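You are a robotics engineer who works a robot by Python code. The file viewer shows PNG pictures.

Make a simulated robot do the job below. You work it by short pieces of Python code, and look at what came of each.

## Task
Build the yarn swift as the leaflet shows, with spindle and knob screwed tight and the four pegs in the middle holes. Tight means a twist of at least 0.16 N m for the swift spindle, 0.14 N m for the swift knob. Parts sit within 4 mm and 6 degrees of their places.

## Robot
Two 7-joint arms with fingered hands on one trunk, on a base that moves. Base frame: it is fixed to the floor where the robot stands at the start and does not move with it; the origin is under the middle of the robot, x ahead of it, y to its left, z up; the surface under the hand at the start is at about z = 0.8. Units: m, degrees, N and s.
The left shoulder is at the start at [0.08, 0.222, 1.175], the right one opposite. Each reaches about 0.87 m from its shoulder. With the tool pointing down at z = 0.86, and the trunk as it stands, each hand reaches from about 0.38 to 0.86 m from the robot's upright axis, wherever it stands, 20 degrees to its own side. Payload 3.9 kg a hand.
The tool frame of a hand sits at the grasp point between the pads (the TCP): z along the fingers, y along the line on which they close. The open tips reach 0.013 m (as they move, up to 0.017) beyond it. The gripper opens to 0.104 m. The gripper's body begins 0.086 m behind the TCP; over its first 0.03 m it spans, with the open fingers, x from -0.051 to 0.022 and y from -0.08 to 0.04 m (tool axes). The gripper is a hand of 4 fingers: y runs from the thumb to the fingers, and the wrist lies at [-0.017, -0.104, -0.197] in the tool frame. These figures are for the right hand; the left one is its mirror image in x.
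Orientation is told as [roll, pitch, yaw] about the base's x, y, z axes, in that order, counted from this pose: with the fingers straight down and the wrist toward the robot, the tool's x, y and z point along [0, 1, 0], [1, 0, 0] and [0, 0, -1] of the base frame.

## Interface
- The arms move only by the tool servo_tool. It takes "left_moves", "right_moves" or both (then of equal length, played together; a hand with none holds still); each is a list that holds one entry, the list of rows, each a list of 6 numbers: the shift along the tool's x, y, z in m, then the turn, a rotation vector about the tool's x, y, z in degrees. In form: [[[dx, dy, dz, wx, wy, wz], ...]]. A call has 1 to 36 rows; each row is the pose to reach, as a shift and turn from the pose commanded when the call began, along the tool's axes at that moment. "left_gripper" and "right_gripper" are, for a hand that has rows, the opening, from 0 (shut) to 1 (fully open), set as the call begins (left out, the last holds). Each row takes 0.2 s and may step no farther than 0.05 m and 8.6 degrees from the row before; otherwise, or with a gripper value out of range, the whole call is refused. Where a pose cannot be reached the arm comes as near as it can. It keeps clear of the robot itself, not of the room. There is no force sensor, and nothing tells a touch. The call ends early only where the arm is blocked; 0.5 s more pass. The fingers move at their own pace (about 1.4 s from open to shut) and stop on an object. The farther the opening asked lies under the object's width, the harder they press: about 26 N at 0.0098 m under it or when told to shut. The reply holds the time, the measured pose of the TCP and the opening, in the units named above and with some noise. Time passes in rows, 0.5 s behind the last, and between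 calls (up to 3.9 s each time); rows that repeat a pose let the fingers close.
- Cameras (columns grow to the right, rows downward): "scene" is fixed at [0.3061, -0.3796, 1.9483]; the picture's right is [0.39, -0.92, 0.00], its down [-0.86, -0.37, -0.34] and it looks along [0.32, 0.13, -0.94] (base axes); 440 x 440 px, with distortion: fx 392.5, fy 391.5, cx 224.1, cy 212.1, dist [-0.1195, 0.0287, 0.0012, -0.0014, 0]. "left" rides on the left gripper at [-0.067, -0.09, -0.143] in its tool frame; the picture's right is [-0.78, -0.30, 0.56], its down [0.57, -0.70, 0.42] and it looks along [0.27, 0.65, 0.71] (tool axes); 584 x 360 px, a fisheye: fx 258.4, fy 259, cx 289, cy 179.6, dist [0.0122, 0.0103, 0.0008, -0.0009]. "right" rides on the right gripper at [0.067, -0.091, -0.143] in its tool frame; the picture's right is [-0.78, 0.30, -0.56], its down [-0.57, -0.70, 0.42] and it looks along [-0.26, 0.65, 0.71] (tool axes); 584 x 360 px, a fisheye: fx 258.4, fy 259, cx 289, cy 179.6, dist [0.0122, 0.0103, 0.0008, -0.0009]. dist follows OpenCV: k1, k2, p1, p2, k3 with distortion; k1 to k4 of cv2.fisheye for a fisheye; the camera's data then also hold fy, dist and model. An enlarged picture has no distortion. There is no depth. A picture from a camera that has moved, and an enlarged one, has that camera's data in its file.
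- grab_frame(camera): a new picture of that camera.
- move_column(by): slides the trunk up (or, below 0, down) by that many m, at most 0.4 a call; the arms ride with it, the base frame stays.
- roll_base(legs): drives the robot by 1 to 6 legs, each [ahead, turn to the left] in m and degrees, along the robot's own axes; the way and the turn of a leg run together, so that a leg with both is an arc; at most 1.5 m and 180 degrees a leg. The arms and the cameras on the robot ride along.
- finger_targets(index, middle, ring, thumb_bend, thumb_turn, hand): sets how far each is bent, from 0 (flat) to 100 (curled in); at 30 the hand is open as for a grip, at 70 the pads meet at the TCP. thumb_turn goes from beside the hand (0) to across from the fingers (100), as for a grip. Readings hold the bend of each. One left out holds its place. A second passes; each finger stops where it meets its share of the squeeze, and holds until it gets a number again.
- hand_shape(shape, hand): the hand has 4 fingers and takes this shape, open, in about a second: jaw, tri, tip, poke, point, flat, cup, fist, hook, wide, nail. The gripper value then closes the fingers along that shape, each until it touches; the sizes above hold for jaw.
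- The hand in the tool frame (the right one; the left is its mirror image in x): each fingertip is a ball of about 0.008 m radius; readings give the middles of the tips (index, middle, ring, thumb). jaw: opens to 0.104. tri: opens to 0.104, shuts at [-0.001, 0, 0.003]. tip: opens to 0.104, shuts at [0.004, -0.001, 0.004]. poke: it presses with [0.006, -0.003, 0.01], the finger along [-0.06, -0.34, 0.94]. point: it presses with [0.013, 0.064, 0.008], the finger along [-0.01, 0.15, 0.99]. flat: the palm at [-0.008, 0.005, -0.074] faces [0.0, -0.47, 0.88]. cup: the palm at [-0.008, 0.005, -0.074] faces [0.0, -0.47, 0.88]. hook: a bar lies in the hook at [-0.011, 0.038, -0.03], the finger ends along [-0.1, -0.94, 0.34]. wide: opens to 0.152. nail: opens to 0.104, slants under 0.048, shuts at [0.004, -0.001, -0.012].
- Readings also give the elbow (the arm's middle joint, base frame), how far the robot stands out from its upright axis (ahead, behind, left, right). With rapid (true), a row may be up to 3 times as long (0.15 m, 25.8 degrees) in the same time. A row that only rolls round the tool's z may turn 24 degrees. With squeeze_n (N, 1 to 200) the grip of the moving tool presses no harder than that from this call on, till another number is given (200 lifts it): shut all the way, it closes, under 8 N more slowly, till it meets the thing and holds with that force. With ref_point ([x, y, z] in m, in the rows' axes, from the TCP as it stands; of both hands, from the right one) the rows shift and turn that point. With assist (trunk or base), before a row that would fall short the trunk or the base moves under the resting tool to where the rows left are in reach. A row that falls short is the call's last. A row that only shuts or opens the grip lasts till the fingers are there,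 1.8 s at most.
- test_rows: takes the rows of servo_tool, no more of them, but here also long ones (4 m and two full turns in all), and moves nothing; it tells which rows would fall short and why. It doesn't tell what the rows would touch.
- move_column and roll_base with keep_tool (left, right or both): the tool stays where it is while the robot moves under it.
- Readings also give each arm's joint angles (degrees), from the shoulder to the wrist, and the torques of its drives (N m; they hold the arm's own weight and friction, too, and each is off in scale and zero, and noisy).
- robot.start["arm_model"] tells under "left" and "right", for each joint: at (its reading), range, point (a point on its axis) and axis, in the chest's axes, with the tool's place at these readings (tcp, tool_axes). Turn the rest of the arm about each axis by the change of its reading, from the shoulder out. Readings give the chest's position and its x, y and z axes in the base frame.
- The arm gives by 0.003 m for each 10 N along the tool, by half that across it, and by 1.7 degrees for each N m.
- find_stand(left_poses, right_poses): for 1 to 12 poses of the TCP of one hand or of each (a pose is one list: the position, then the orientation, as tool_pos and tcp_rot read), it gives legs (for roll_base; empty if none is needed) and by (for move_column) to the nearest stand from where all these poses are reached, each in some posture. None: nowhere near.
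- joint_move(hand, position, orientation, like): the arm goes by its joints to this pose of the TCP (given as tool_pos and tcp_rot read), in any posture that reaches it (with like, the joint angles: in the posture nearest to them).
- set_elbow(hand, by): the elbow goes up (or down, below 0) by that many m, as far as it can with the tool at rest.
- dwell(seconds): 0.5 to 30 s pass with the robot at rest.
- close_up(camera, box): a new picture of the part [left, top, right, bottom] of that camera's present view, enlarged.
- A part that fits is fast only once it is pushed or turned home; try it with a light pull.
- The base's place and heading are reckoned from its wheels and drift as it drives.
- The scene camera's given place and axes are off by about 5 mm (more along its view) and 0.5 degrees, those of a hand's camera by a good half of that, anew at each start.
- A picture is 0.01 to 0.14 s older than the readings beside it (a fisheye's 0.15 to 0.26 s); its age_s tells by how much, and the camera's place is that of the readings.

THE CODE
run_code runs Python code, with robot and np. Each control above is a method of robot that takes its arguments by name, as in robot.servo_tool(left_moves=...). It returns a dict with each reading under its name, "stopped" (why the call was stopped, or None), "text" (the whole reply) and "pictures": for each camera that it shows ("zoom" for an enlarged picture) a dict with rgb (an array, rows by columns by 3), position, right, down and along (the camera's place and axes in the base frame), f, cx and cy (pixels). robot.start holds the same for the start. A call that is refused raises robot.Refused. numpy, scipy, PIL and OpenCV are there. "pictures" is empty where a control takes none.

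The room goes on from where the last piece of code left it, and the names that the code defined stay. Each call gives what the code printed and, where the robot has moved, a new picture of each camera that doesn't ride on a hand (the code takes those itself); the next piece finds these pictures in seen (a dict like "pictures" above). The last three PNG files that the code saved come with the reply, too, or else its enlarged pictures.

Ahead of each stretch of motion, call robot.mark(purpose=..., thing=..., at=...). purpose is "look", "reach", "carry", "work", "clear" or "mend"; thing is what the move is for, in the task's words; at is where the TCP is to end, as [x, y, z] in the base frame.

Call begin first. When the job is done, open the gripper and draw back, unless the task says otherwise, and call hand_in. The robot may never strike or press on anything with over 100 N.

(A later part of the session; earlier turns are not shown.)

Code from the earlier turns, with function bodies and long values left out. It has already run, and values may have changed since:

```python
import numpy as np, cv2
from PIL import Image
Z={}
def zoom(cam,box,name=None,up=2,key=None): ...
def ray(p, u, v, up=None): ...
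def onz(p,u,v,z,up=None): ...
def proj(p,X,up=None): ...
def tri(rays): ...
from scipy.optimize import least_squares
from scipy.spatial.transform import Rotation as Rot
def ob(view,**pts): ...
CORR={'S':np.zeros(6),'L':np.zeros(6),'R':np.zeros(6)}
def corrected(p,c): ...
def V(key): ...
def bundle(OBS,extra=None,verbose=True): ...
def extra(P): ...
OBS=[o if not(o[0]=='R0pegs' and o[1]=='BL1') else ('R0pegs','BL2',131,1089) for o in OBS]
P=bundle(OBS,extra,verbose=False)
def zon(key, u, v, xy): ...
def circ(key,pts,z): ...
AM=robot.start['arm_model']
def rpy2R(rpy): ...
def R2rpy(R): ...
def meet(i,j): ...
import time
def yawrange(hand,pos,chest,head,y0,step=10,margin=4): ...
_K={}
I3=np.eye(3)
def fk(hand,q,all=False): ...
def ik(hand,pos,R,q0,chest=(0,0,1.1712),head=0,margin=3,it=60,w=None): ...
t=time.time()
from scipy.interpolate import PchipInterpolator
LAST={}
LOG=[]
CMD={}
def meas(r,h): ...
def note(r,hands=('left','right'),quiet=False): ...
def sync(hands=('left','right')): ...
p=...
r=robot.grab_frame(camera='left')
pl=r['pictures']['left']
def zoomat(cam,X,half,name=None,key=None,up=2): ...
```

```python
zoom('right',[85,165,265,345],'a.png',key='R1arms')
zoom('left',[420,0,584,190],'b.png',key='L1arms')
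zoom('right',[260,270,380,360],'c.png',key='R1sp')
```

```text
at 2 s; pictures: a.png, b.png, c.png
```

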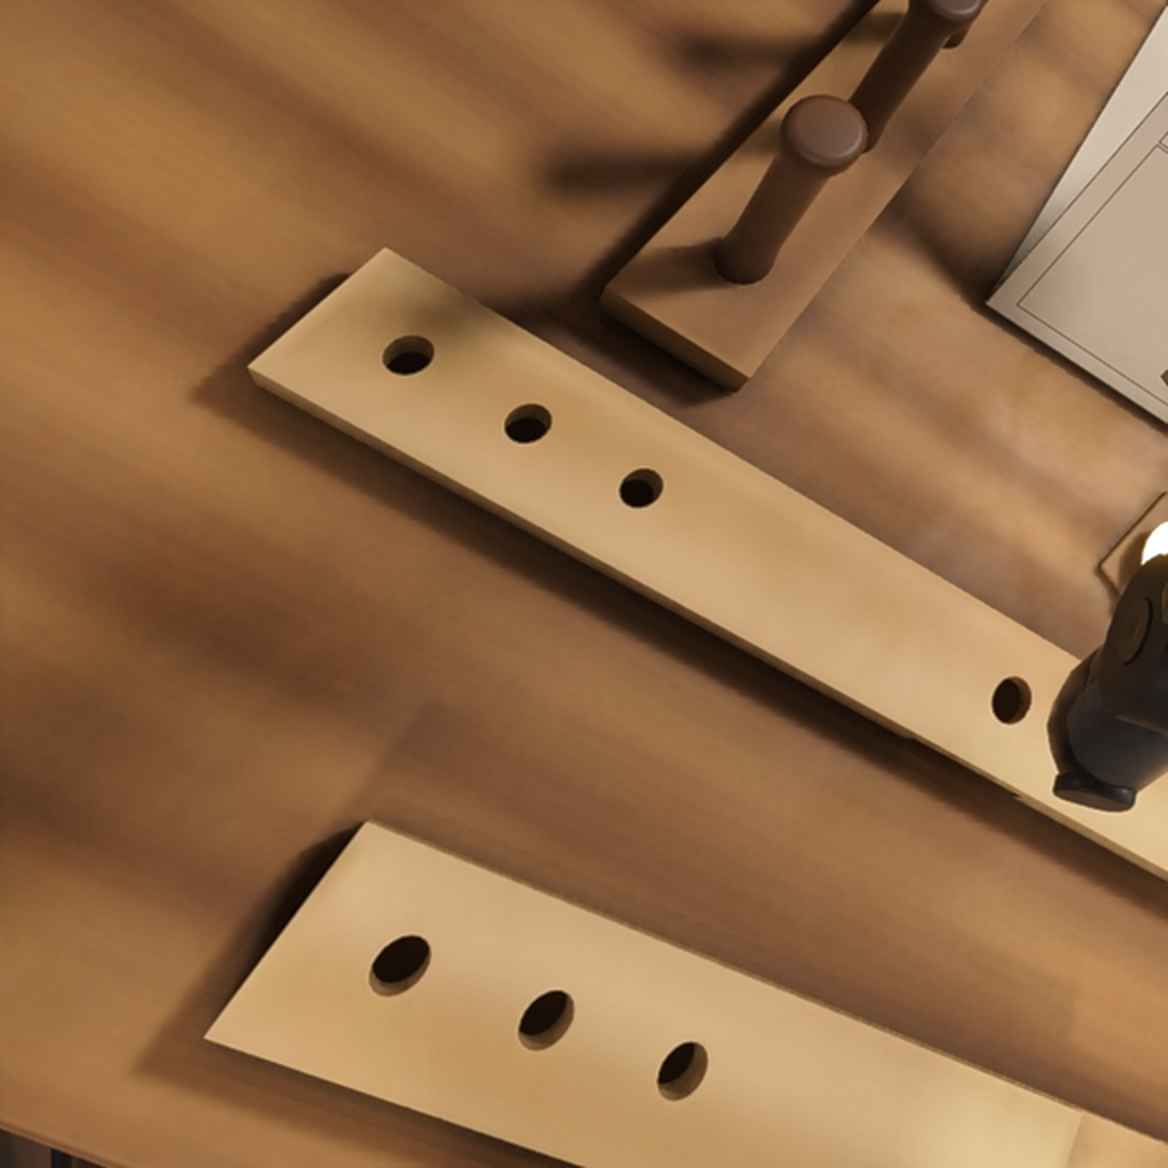

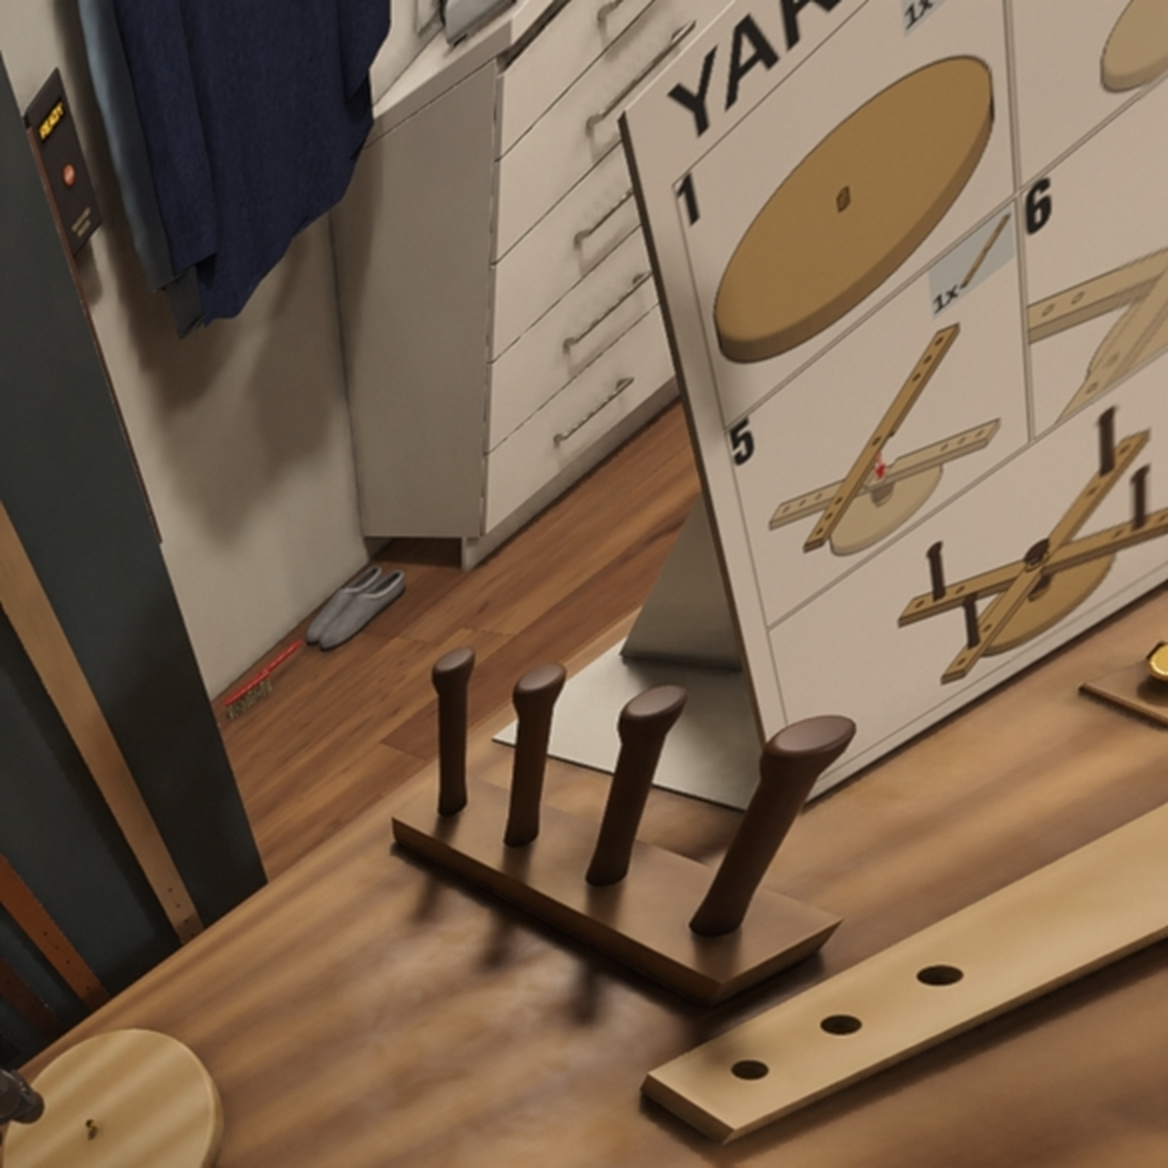

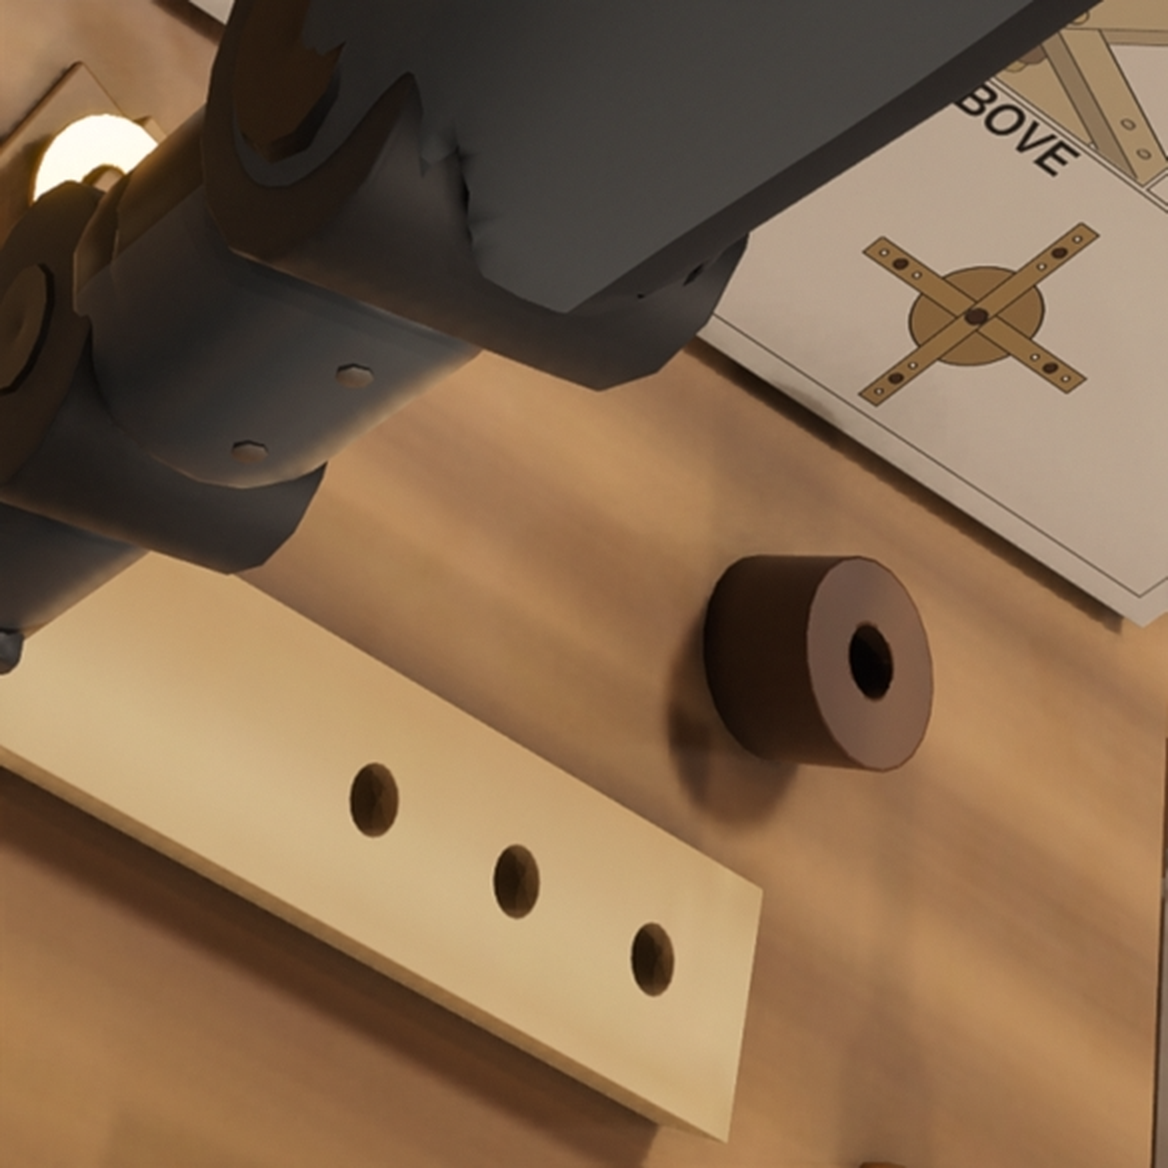

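```python
zoomat('left',P['stud'],25,'a.png','L1stud',up=1)
zoomat('right',P['stud'],25,'b.png','R1stud',up=1)
zoomat('left',P['knob'],25,'c.png','L1knob',up=1)
```

```text
at 2 s; pictures: a.png, b.png, c.png
```

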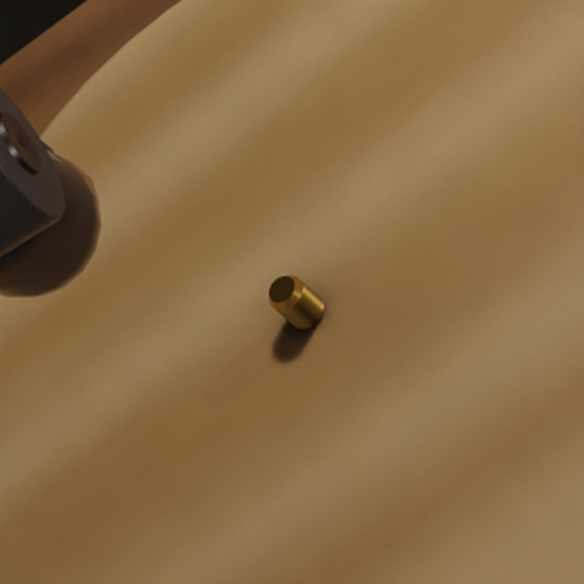

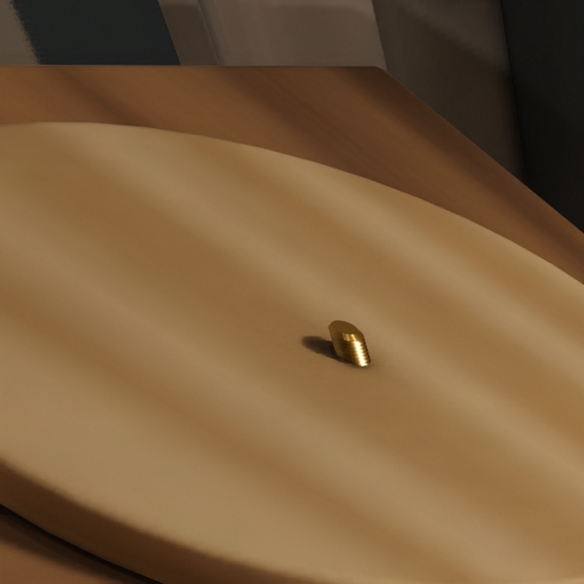

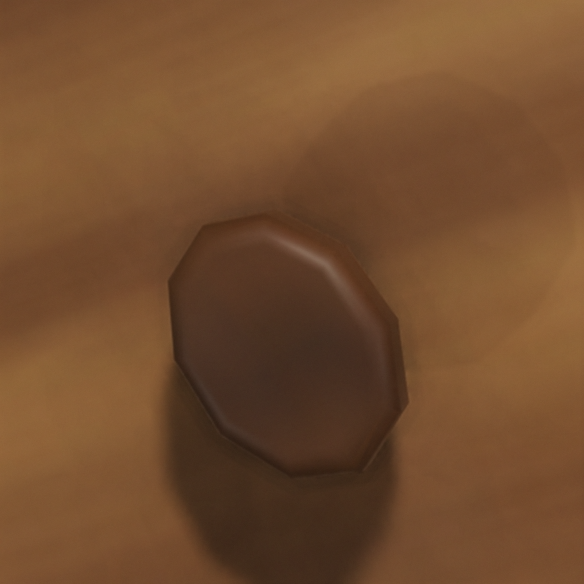

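```python
ob('R1arms',BL1=(408.5,355.5),BL2=(528,423),BL3=(641,488),Bc=(1011,700),AL1=(400,965),AL2=(546,1020),AL3=(682,1071),P1=(826,129),BLf=(386,248),BLn=(248,367),ALf=(367,821))
ob('L1arms',BL1=(750,1070),BL2=(841,1024.5),BL3=(940,975),P1=(813,735),P2=(656,700),P3=(541,678),P4=(454,659))
ob('R1sp',BR3=(374,800),BR2=(516.5,881),BR1=(653,959),BRn=(727,1142),spacer=(870.5,661))
ob('S0sp',spacer=(388.5,136))
ob('L1stud',stud=(281,289)); ob('R1stud',stud=(343,328)); ob('L1knob',knob=(280,352))
EP=np.zeros(3)
def epoch(q,E):
    c,s=np.cos(E[2]),np.sin(E[2]); R=np.array([[c,-s,0],[s,c,0],[0,0,1]])
    q=dict(q); q['position']=R@q['position']+np.r_[E[:2],0]
    for k in('right','down','along'): q[k]=R@q[k]
    return q
def mkview(key,C,E):
    q=corrected(Z[key],C[key[0]])
    return epoch(q,E) if key[0]=='S' or key[1:2]=='0' else q
def V(key): return mkview(key,CORR,EP)
def camdir(p,u,v):
    q=dict(p); q['position']=np.zeros(3); q['right'],q['down'],q['along']=np.eye(3)
    return ray(q,u,v)[1]
def bundle(OBS,extra=None,verbose=True,only=None):
    global EP
    names=sorted({o[1] for o in OBS}); names=[n for n in names if len({o[0] for o in OBS if o[1]==n})>1]
    obs=[o for o in OBS if o[1] in names]
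    X0=[]
    for n in names:
        rs=[ray(V(o[0]),o[2],o[3]) for o in obs if o[1]==n]
        if np.ptp([r[0] for r in rs],axis=0).max()<0.01: X0.append(rs[0][0]+rs[0][1]*(0.82-rs[0][0][2])/rs[0][1][2])
        else: X0.append(tri(rs)[0])
    X0=np.array(X0); keys=sorted({o[0] for o in obs})
    ki=np.array([keys.index(o[0]) for o in obs]); ni=np.array([names.index(o[1]) for o in obs])
    dc=np.array([camdir(Z[o[0]],o[2],o[3]) for o in obs])
    sig={'S':np.r_[[.004,.004,.007],[np.radians(.4)]*3],'L':np.r_[[.002,.002,.003],[np.radians(.25)]*3],'R':np.r_[[.002,.002,.003],[np.radians(.25)]*3]}
    def unpack(x): return {'S':x[:6],'L':x[6:12],'R':x[12:18]},x[18:21],x[21:].reshape(-1,3)
    cache={}
    def res(x,det=False):
        C,E,X=unpack(x); hk=x[:21].tobytes()
        if hk not in cache:
            vs=[mkview(k,C,E) for k in keys]
            cache[hk]=(np.array([v['position'] for v in vs])[ki],np.einsum('nij,nj->ni',np.array([np.array([v['right'],v['down'],v['along']]).T for v in vs])[ki],dc))
        o,d=cache[hk]; e=X[ni]-o; rng=(e*d).sum(1); e=e-d*rng[:,None]
        if det: return np.linalg.norm(e,axis=1)*1000
        out=[(e/(0.00015+0.0002*np.minimum(rng,1))[:,None]).ravel()]+[C[k]/sig[k] for k in 'SLR']+[E/[.004,.002,.005],((X-X0)/0.1).ravel()]
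        if extra: out.append(np.array(extra(dict(zip(names,X)))))
        return np.concatenate(out)
    s=least_squares(res,np.r_[CORR['S'],CORR['L'],CORR['R'],EP,X0.ravel()],loss='soft_l1',x_scale=0.001)
    C,EP,X=unpack(s.x); CORR.update(C); P=dict(zip(names,X))
    if verbose:
        for k in C: print(k,C[k][:3]*1000,np.degrees(C[k][3:]))
        print('EP',EP)
        print('; '.join('%s %s'%(n,P[n]) for n in P if only is None or n in only))
        D=res(s.x,True); print('rms',np.sqrt(np.mean(D**2)),[(o[0],o[1],round(float(d),1)) for o,d in zip(obs,D) if d>0.6])
    return P
P=bundle(OBS,extra)
print('table',zon('R0arms',113,294,P['BLn']),zon('L0arms',339,1106,P['BLn']),zon('R0sp',570,886,P['ARn']),zon('R0sp',328,236,P['BRn']), zon('S0sp',440,865,P['ARn']))
print('stud base',zon('L0base',467,570,P['stud']),zon('L1stud',307,311,P['stud']),zon('R1stud',355,356,P['stud']))
```

```text
S [-0.1644  4.7801 -2.0626] [ 0.3909  0.1896 -0.2367]
L [ 0.7799 -0.7253 -0.87  ] [ 0.2462 -0.1788  0.1471]
R [-0.8037 -1.655  -0.0033] [ 0.3851  0.233  -0.1715]
EP [-0.0009  0.001  -0.0016]
AL1 [ 0.5438 -0.2315  0.8178]; AL2 [ 0.5435 -0.2664  0.8179]; AL3 [ 0.5433 -0.3014  0.8178]; ALf [ 0.5637 -0.2069  0.8171]; AR1 [ 0.5415 -0.6317  0.8179]; AR2 [ 0.5417 -0.5969  0.8178]; AR3 [ 0.5419 -0.5619  0.8178]; ARf [ 0.5611 -0.6567  0.8179]; ARn [ 0.5217 -0.6567  0.8178]; BL1 [ 0.6526 -0.1425  0.818 ]; BL2 [ 0.6514 -0.1774  0.8179]; BL3 [ 0.6502 -0.2124  0.818 ]; BLf [ 0.6735 -0.1188  0.8179]; BLn [ 0.6338 -0.1172  0.8179]; BR1 [ 0.6375 -0.5426  0.8179]; BR2 [ 0.6389 -0.5076  0.8179]; BR3 [ 0.6402 -0.4725  0.8179]; BRn [ 0.6169 -0.5666  0.8179]; Bc [ 0.6452 -0.3424  0.8179]; P1 [ 0.7197 -0.1958  0.9247]; P2 [ 0.7798 -0.1992  0.9249]; P3 [ 0.8397 -0.2021  0.9249]; P4 [ 0.8999 -0.2048  0.9248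]; knob [0.5601 0.1518 0.825 ]; spacer [ 0.7006 -0.5783  0.8306]; sptop [ 0.613  -0.6281  0.8754]; stud [0.8483 0.1471 0.837 ]; wash [ 0.7092 -0.384   0.8135]
rms 0.3331649839091322 [('L0base', 'stud', 1.2), ('L0arms', 'BR3', 0.9), ('L0arms', 'BLf', 1.1), ('L1arms', 'P4', 0.8), ('L1knob', 'knob', 1.1)]
table (np.float64(0.8007), np.float64(0.0001)) (np.float64(0.8009), np.float64(0.0007)) (np.float64(0.799), np.float64(0.0001)) (np.float64(0.7999), np.float64(0.0)) (np.float64(0.8007), np.float64(0.0001))
stud base (np.float64(0.8261), np.float64(0.001)) (np.float64(0.8269), np.float64(0.0)) (np.float64(0.8273), np.float64(0.001))
at 2 s; pictures: none, as the robot has not moved
```

```python
def asR(o):
    o=np.array(o,float)
    if o.ndim==0: return rpy2R([0,0,float(o)])
    return rpy2R(o) if o.ndim==1 else o
def dense(start,wps,dl=0.045,da=8.0):
    # wps: list of (pos, orientation); smooth curve through them, with a cost measured in rows
    ps=[np.array(start[0])]+[np.array(w[0],float) for w in wps]; Rs=[start[1]]+[asR(w[1]) for w in wps]
    es=[R2rpy(Rs[0])]
    for R,w in zip(Rs[1:],wps):
        e=R2rpy(R); e[2]+=360*np.round((es[-1][2]-e[2])/360)
        es.append(e)
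    ps=np.array(ps);es=np.array(es)
    seg=np.maximum(np.linalg.norm(np.diff(ps,axis=0),axis=1)/dl,np.linalg.norm(np.diff(es,axis=0),axis=1)/da)
    s=np.r_[0,np.cumsum(np.maximum(seg,1e-3)**0.75)]
    f=PchipInterpolator(s,np.c_[ps,es]) if len(s)>2 else (lambda t: np.c_[ps,es][0]+np.outer(t/s[-1],np.c_[ps,es][1]-np.c_[ps,es][0]))
    D=f(np.linspace(0,s[-1],600))
    c=np.r_[0,np.cumsum(np.maximum(np.linalg.norm(np.diff(D[:,:3],axis=0),axis=1)/dl,np.linalg.norm(np.diff(D[:,3:],axis=0),axis=1)/da)+1e-9)]
    return D,c
def sample(D,c,n,ramp=2.5):
    k=np.arange(n)+0.5; v=np.minimum(1,np.minimum(k,n-k)/ramp)**0.8; t=np.cumsum(v)/v.sum()*c[-1]
    X=np.array([np.interp(t,c,D[:,i]) for i in range(6)]).T
    return [(x[:3],rpy2R(x[3:])) for x in X], v.max()/v.sum()*c[-1]
def plan(h,wps,n=None,nmin=2,dl=0.045,da=8.0,start=None):
    D,c=dense(start or CMD[h],wps,dl,da)
    if n is None:
        n=nmin
        while sample(D,c,n)[1]>1: n+=1
    return sample(D,c,n)[0]
def rows(h,poses):
    p0,Ra=CMD[h]
    return [[*map(float,Ra.T@(p-p0)),*map(float,np.degrees(Rot.from_matrix(Ra.T@R).as_rotvec()))] for p,R in poses]
def run(left=None,right=None,lg=None,rg=None,quiet=False,**kw):
    a={}; n=max(len(left or []),len(right or []))
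    for h,ps,g in(('left',left,lg),('right',right,rg)):
        if ps:
            ps=list(ps)+[ps[-1]]*(n-len(ps)); a[h+'_moves']=[rows(h,ps)]
            if g is not None: a[h+'_gripper']=float(g)
    r=robot.servo_tool(**a,**kw)
    for h,ps in(('left',left),('right',right)):
        if ps: CMD[h]=(np.array(ps[-1][0]),ps[-1][1])
    note(r,[h for h,ps in(('left',left),('right',right)) if ps],quiet)
    extra_txt=[l for l in r['text'].split('\n') if not any(l.startswith(k) for k in r.keys())]
    if extra_txt: print('TXT',extra_txt)
    for k,p in r['pictures'].items(): PIC[k]=p
    return r
PIC={}
def test(left=None,right=None):
    a={}; n=max(len(left or []),len(right or []))
    for h,ps in(('left',left),('right',right)):
        if ps: a[h+'_moves']=[rows(h,list(ps)+[ps[-1]]*(n-len(ps)))]
    r=robot.test_rows(**a); print('TEST',r['text']); return r
# commanded pose = mean of the resting readings
CMD['left']=(np.array([0.6600,0.1358,1.0264]),rpy2R([0.05,0.05,0.03])); CMD['right']=(np.array([0.6694,-0.2762,1.0372]),rpy2R([0,0,0.03]))
st=P['stud']; sp=P['sptop']
pr=plan('right',[([0.625,-0.56,0.96],-8),([sp[0],sp[1],0.905],-10),([sp[0],sp[1],0.865],-10)])
pl=plan('left',[([st[0]-0.02,st[1],0.92],0),([st[0],st[1],0.872],0)],n=len(pr))
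print(len(pr)); t=test(pl,pr); print({k:v for k,v in t.items() if k!='text'})
```

```text
12
TEST every row is in reach
left fingertips at the last pose, as now bent (base frame): [[0.908, 0.134, 0.869], [0.909, 0.157, 0.868], [0.909, 0.181, 0.872], [0.789, 0.147, 0.871]]
right fingertips at the last pose, as now bent (base frame): [[0.674, -0.627, 0.862], [0.671, -0.65, 0.861], [0.666, -0.673, 0.865], [0.554, -0.618, 0.864]]
{'stopped': None, 'every row is in reach': '', 'left fingertips at the last pose, as now bent (base frame)': [[0.908, 0.134, 0.869], [0.909, 0.157, 0.868], [0.909, 0.181, 0.872], [0.789, 0.147, 0.871]], 'right fingertips at the last pose, as now bent (base frame)': [[0.674, -0.627, 0.862], [0.671, -0.65, 0.861], [0.666, -0.673, 0.865], [0.554, -0.618, 0.864]], 'pictures': {}}
at 2 s; pictures: scene
```

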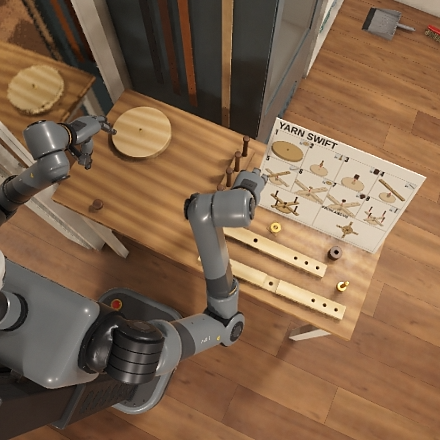

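```python
robot.mark(purpose='reach',thing='swift base and swift spindle',at=[float(sp[0]),float(sp[1]),0.865])
note(robot.hand_shape(shape='tri',hand='left'),['left']); note(robot.hand_shape(shape='tri',hand='right'),['right'])
r=run(pl,pr,lg=0.28,rg=0.46)
print(r['left_fingertips'],r['right_fingertips'],r['chest position'],r['pictures'].keys())
def both(name='r.png'):
    a=robot.grab_frame(camera='left')['pictures']['left']; b=robot.grab_frame(camera='right')['pictures']['right']
    Image.fromarray(np.vstack([a['rgb'],b['rgb']])).resize((876,1080),Image.LANCZOS).save(name); return a,b
both()
zoomat('left',st,50,'a.png','L2stud'); zoomat('right',sp-[0,0,0.04],70,'b.png','R2sp')
```

```text
t 3.0 stopped None
  left [0.6612, 0.1356, 1.0269] [0.1, 0.1, 0.0] w 0.1037 elbow [0.4136, 0.3449, 0.9692] q [29.6, 31.1, -24.2, 136.5, 23.3, -114.5, 48.6] tq [8.4, 2.09, 7.74, 4.41, -1.1, 0.31, 0.18]
t 3.9 stopped None
  right [0.6703, -0.2775, 1.0373] [0.0, 0.0, 0.0] w 0.1037 elbow [0.3769, -0.3496, 0.9444] q [21.0, 27.3, 2.5, 134.0, 26.5, -114.3, 22.8] tq [11.79, 4.37, 3.15, 5.02, -0.61, 0.78, 0.21]
t 6.8 stopped None
  left [0.8492, 0.1452, 0.8719] [0.1, 0.2, 0.0] w 0.0295 elbow [0.4437, 0.3142, 0.9808] q [36.6, 26.7, -31.7, 89.2, 19.3, -76.0, 39.7] tq [11.24, 3.19, 9.3, 7.23, -1.48, 0.41, 0.21]
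  right [0.6134, -0.6298, 0.8648] [0.0, -0.1, -9.7] w 0.0473 elbow [0.2397, -0.4223, 0.9557] q [-4.3, 39.3, 34.8, 96.9, 46.6, -77.1, -13.8] tq [7.22, 12.06, 4.98, 6.94, -0.56, 0.87, 0.15]
[[-0.0084, 0.0222, 0.004], [0.0113, 0.0231, 0.004], [0.029, -0.0074, -0.0547], [-0.0003, -0.0245, 0.0023]] [[0.0099, 0.0311, 0.0036], [-0.0115, 0.0315, 0.0043], [-0.0302, -0.0067, -0.0541], [-0.0003, -0.034, 0.0025]] [0.1692, -0.0009, 1.1726] dict_keys([])
at 7 s; pictures: scene, r.png, a.png, b.png
```

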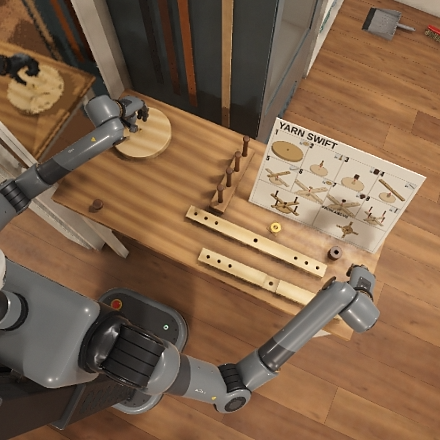

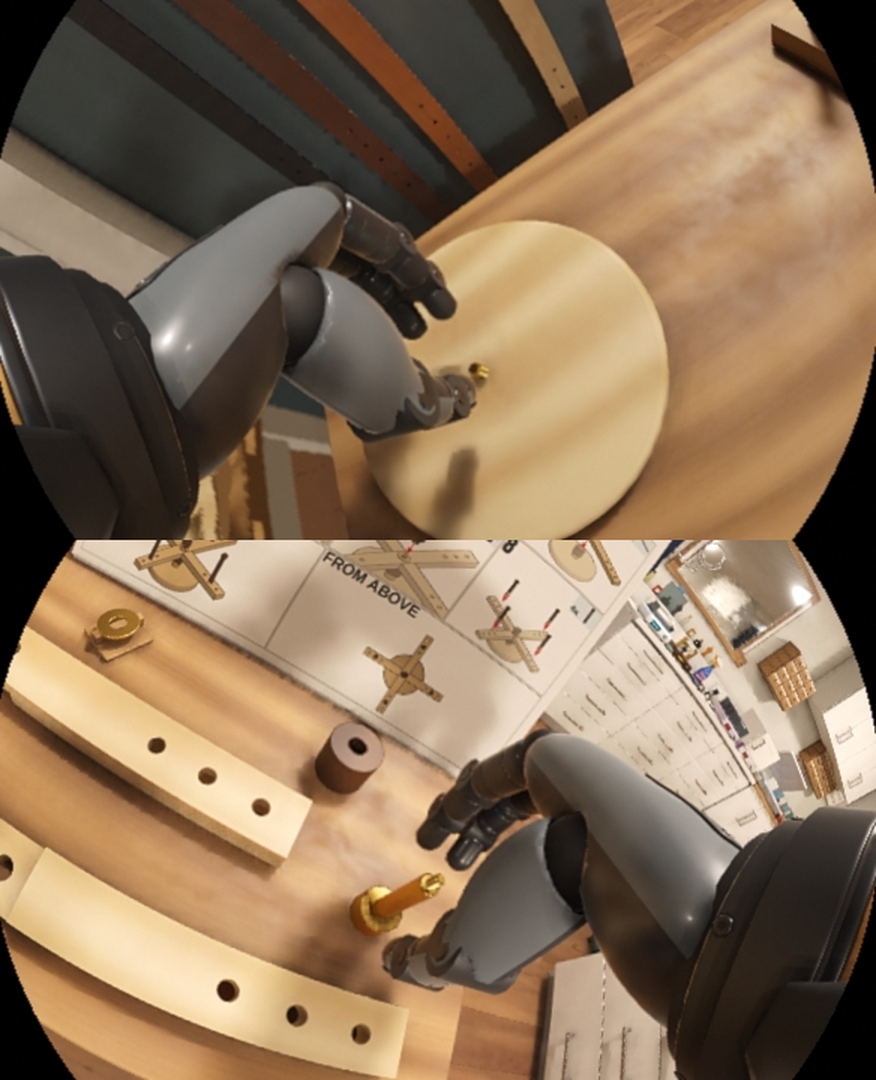

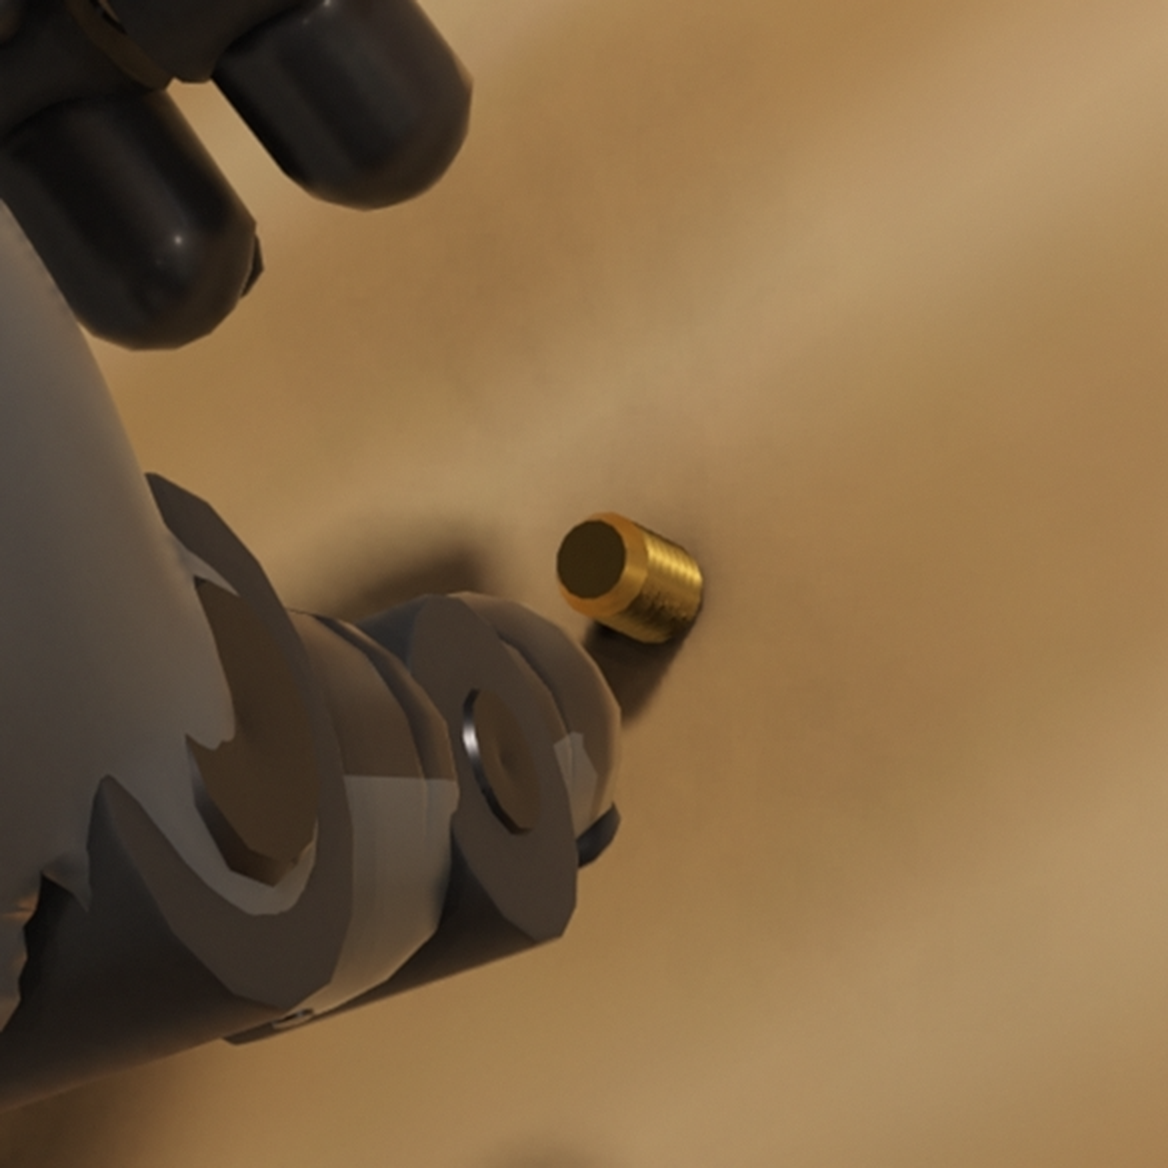

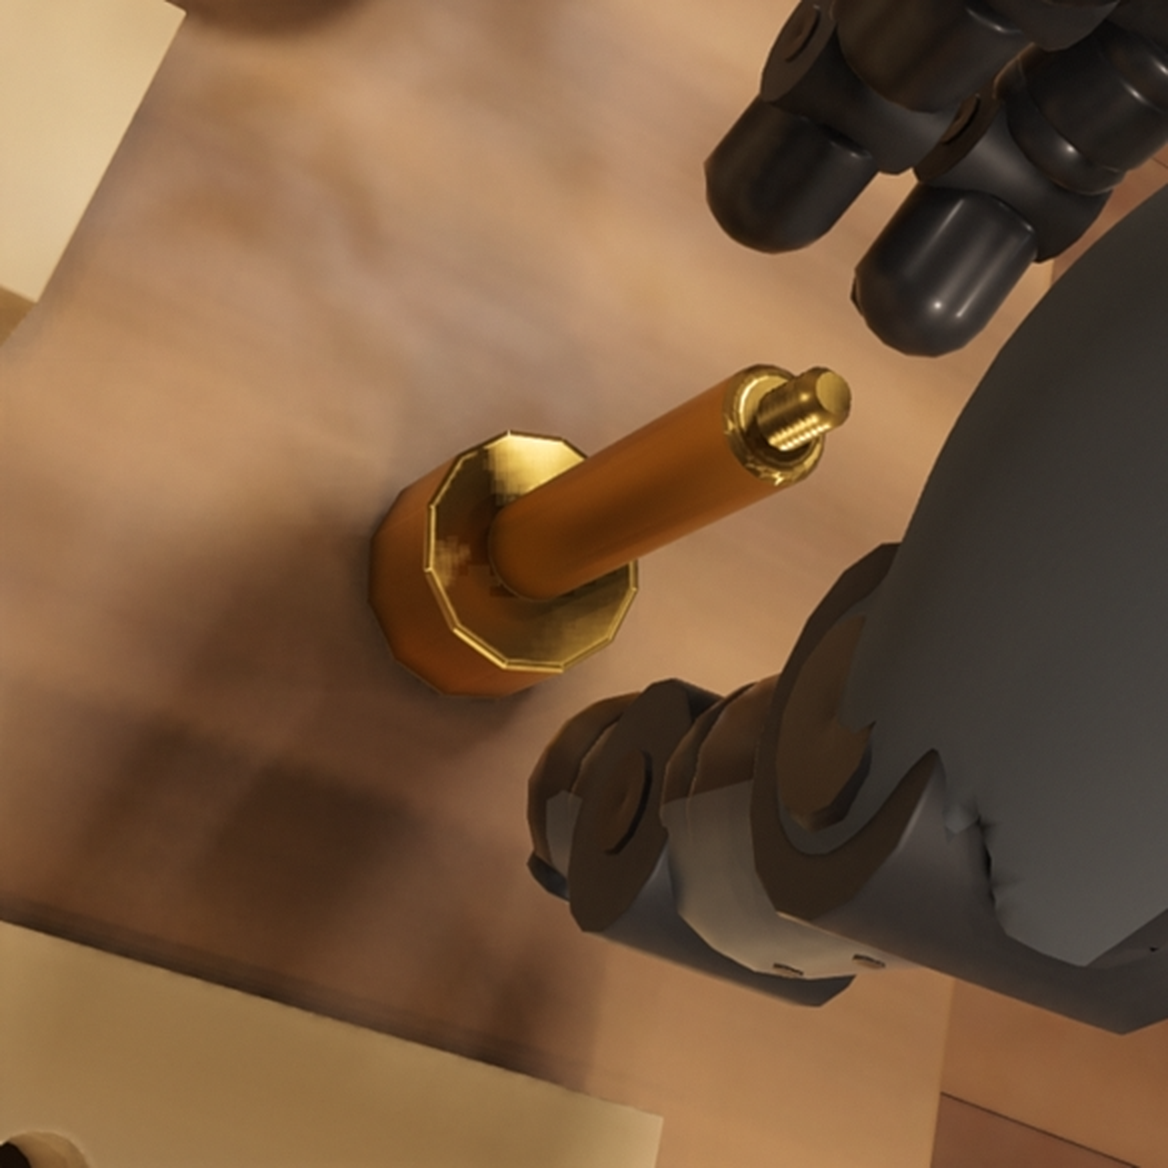

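```python
zoom('right',[90,100,270,240],'a.png',key='R2B')
zoom('right',[130,270,280,360],'b.png',key='R2A')
zoomat('right',P['wash'],25,'c.png','R2wash',up=1)
```

```text
at 7 s; pictures: a.png, b.png, c.png
```

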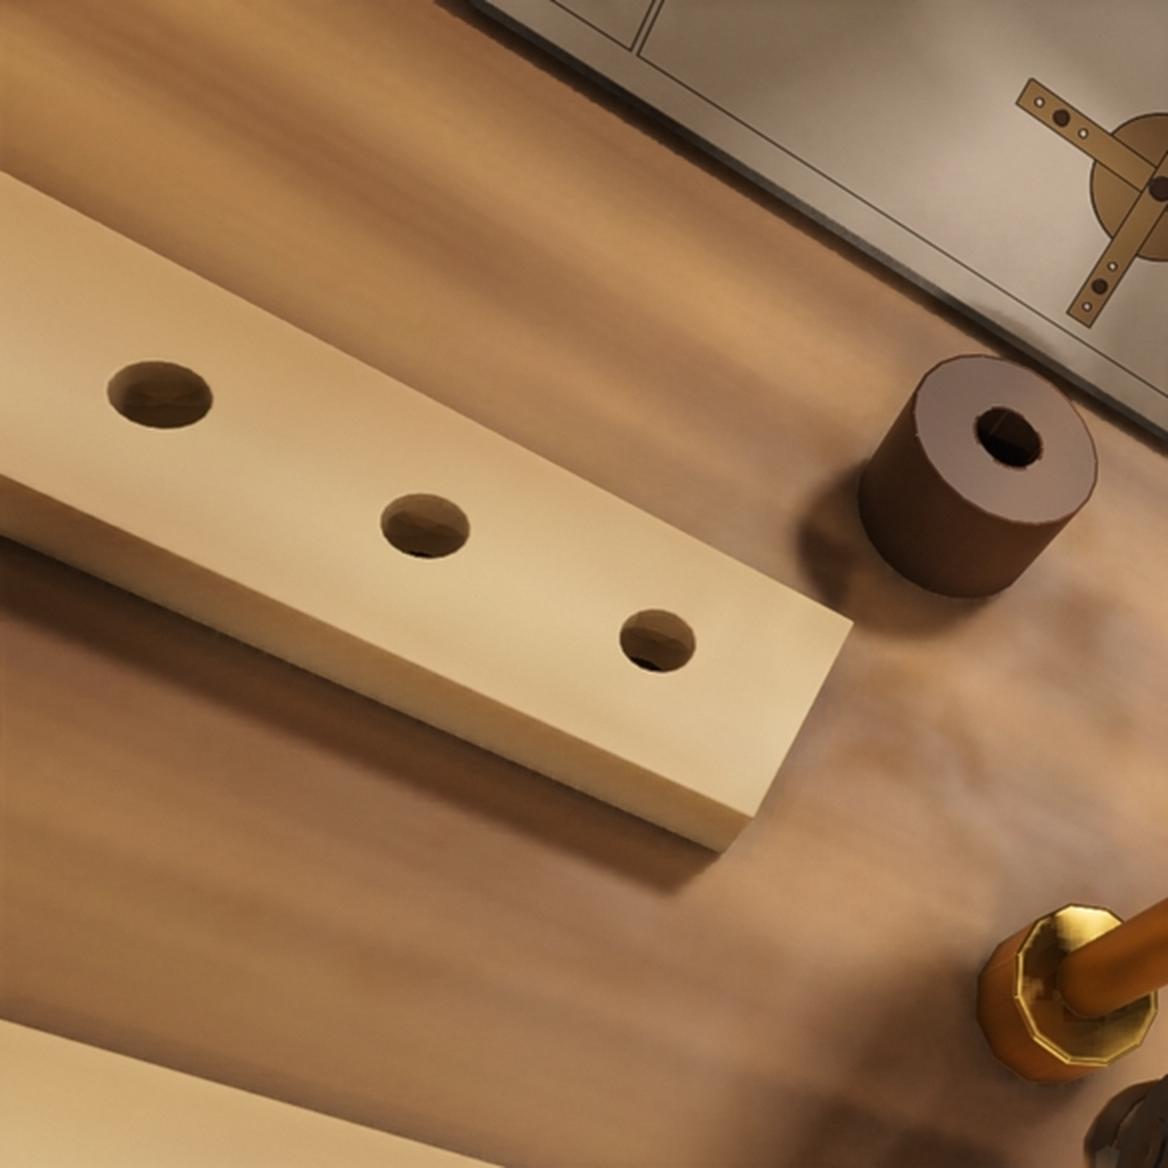

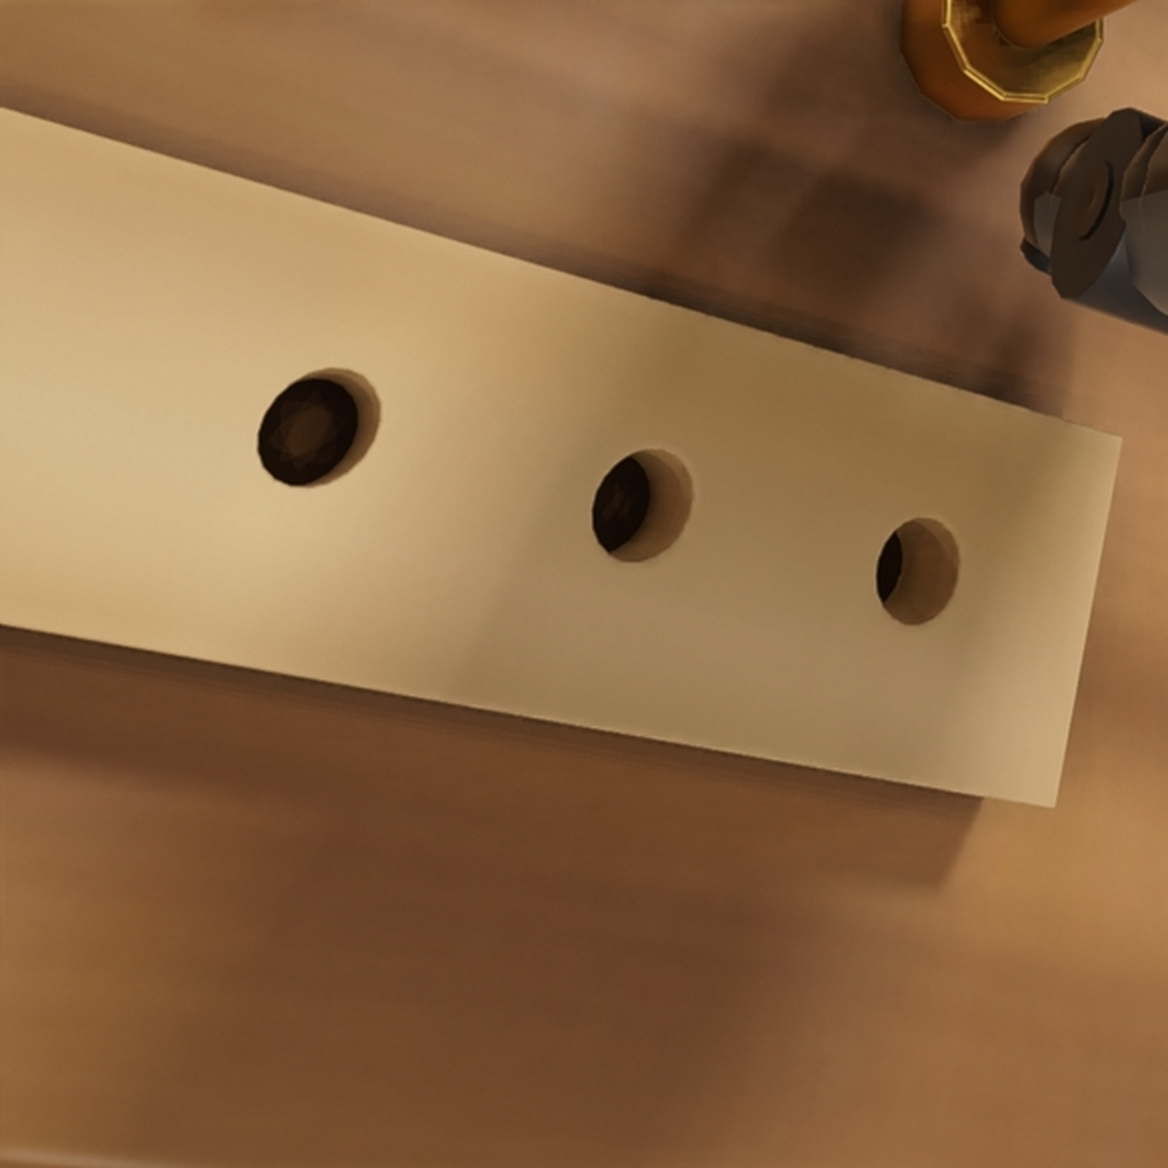

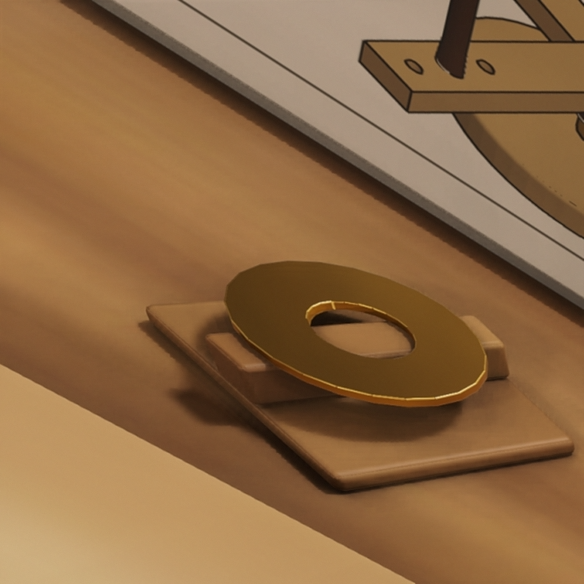

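```python
ob('L2stud',stud=(591,559)); ob('R2sp',sptop=(831,395))
ob('R2B',BR3=(160.5,395),BR2=(425,526),BR1=(658,641),BRn=(754,817),spacer=(1009,437))
ob('R2A',AR3=(319.5,427.5),AR2=(642.5,504.5),AR1=(918,571),ARf=(1122,437),ARn=(1055,807))
ob('R2wash',wash=(361,329))
P=bundle(OBS,extra,only=['stud','sptop','spacer','wash','knob','Bc','AR1','AL1','P1','P4'])
MOUNT={}
def nominal_mount(h):
    if h=='right': t=np.array([0.067,-0.091,-0.143]); M=np.array([[-0.78,0.30,-0.56],[-0.57,-0.70,0.42],[-0.26,0.65,0.71]]).T
    else: t=np.array([-0.067,-0.09,-0.143]); M=np.array([[-0.78,-0.30,0.56],[0.57,-0.70,0.42],[0.27,0.65,0.71]]).T
    return t,M
PAIRS={'left':[],'right':[]}
def addpair(h,reading,p):
    pos,R=meas(reading,h); PAIRS[h].append((R.T@(p['position']-pos),R.T@np.array([p['right'],p['down'],p['along']]).T))
for h,k0,k1,k2 in(('left','L0base','L1stud','L2stud'),('right','R0base','R1stud','R2sp')):
    addpair(h,robot.start,Z[k0])
    for i in range(3): addpair(h,LOG[i],Z[k1])
    addpair(h,LOG[3],Z[k2])
    print(h,np.array([a for a,b in PAIRS[h]]),np.array([b[:,2] for a,b in PAIRS[h]]))
def mount(h):
    t=np.mean([a for a,b in PAIRS[h]],0); M=np.mean([b for a,b in PAIRS[h]],0); U,_,Vt=np.linalg.svd(M); return t,U@Vt
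def toolpose(h,p):
    t,M=mount(h); C=np.array([p['right'],p['down'],p['along']]).T; U,_,Vt=np.linalg.svd(C); R=U@Vt@M.T
    return p['position']-R@t,R
def overlay(key,pts,name,circles=()):
    p=V(key); up=p['up']; im=np.array(Image.fromarray(p['rgb']).resize((p['rgb'].shape[1]*up,p['rgb'].shape[0]*up),Image.LANCZOS)).copy()
    for X in pts:
        u,v=proj(p,X); cv2.drawMarker(im,(int(round(u)),int(round(v))),(0,255,0),cv2.MARKER_CROSS,12,1)
    for c,nrm,rad in circles:
        c=np.array(c,float)
        if nrm is None: nrm=c-p['position']
        nrm=np.array(nrm,float)/np.linalg.norm(nrm); a=np.cross(nrm,[1,0.3,0.1]);a/=np.linalg.norm(a);b=np.cross(nrm,a)
        Q=np.array([proj(p,c+rad*(np.cos(t)*a+np.sin(t)*b)) for t in np.linspace(0,2*np.pi,60)])
        cv2.polylines(im,[np.round(Q*8).astype(np.int32)],True,(0,255,255),1,cv2.LINE_AA,3)
    Image.fromarray(im).save(name)
UP=[0,0,1]
pos,R=toolpose('right',Z['R2sp']); print(pos,R2rpy(R),CMD['right'][0]); s=P['sptop']
overlay('R2sp',[s],'a.png',[(pos+R@np.array(t),None,0.008) for t in LAST['right_fingertips']]+[([*s[:2],0.815],UP,0.014),([*s[:2],0.80],UP,0.014),([*s[:2],0.865],UP,0.006)])
pos,R=toolpose('left',Z['L2stud']); print(pos,R2rpy(R),CMD['left'][0]); s=P['stud']
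overlay('L2stud',[s],'b.png',[(pos+R@np.array(t),None,0.008) for t in LAST['left_fingertips']]+[([*s[:2],0.826],UP,0.004)])
```

```text
S [ 3.4665  1.4839 -2.13  ] [ 0.2313  0.0484 -0.515 ]
L [ 1.3357 -1.0433 -0.7727] [-0.0035 -0.1313  0.0106]
R [ 0.8762 -0.386   1.459 ] [ 0.549   0.0155 -0.4022]
EP [-0.0012 -0.0002 -0.0014]
AL1 [ 0.5441 -0.2339  0.8162]; AR1 [ 0.5442 -0.6347  0.8163]; Bc [ 0.6463 -0.3444  0.8163]; P1 [ 0.7204 -0.1971  0.9231]; P4 [ 0.9007 -0.205   0.9231]; knob [0.5584 0.1506 0.8234]; spacer [ 0.7033 -0.5804  0.8289]; sptop [ 0.6158 -0.6305  0.8736]; stud [0.8456 0.1459 0.8368]; wash [ 0.7108 -0.3856  0.8119]
rms 0.36572074645403685 [('L0base', 'stud', 1.3), ('R0base', 'stud', 0.7), ('L0arms', 'P2', 0.7), ('L0arms', 'P4', 0.6), ('L0arms', 'BLf', 1.0), ('L0knob', 'knob', 0.6), ('L1arms', 'P4', 0.9), ('L1stud', 'stud', 1.4), ('L1knob', 'knob', 1.2), ('L2stud', 'stud', 0.8)]
left [[-0.0676 -0.0899 -0.1421]
 [-0.0667 -0.0907 -0.1425]
 [-0.0668 -0.0917 -0.1427]
 [-0.0668 -0.0917 -0.1427]
 [-0.066  -0.0917 -0.1432]] [[0.2633 0.65   0.7127]
 [0.2649 0.6502 0.712 ]
 [0.2649 0.6502 0.712 ]
 [0.2649 0.6502 0.712 ]
 [0.265  0.6492 0.7129]]
right [[ 0.0655 -0.092  -0.1445]
 [ 0.0664 -0.0906 -0.1444]
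 [ 0.0677 -0.0922 -0.1442]
 [ 0.0677 -0.0922 -0.1442]
 [ 0.0672 -0.0924 -0.1446]] [[-0.2649  0.6483  0.7138]
 [-0.2655  0.6491  0.7129]
 [-0.2655  0.6491  0.7129]
 [-0.2655  0.6491  0.7129]
 [-0.2656  0.6485  0.7134]]
[ 0.6129 -0.6294  0.8649] [ 0.0503 -0.0976 -9.7755] [ 0.613  -0.6281  0.865 ]
[0.8485 0.1461 0.8724] [0.1193 0.2548 0.0205] [0.8483 0.1471 0.872 ]
at 7 s; pictures: a.png, b.png
```

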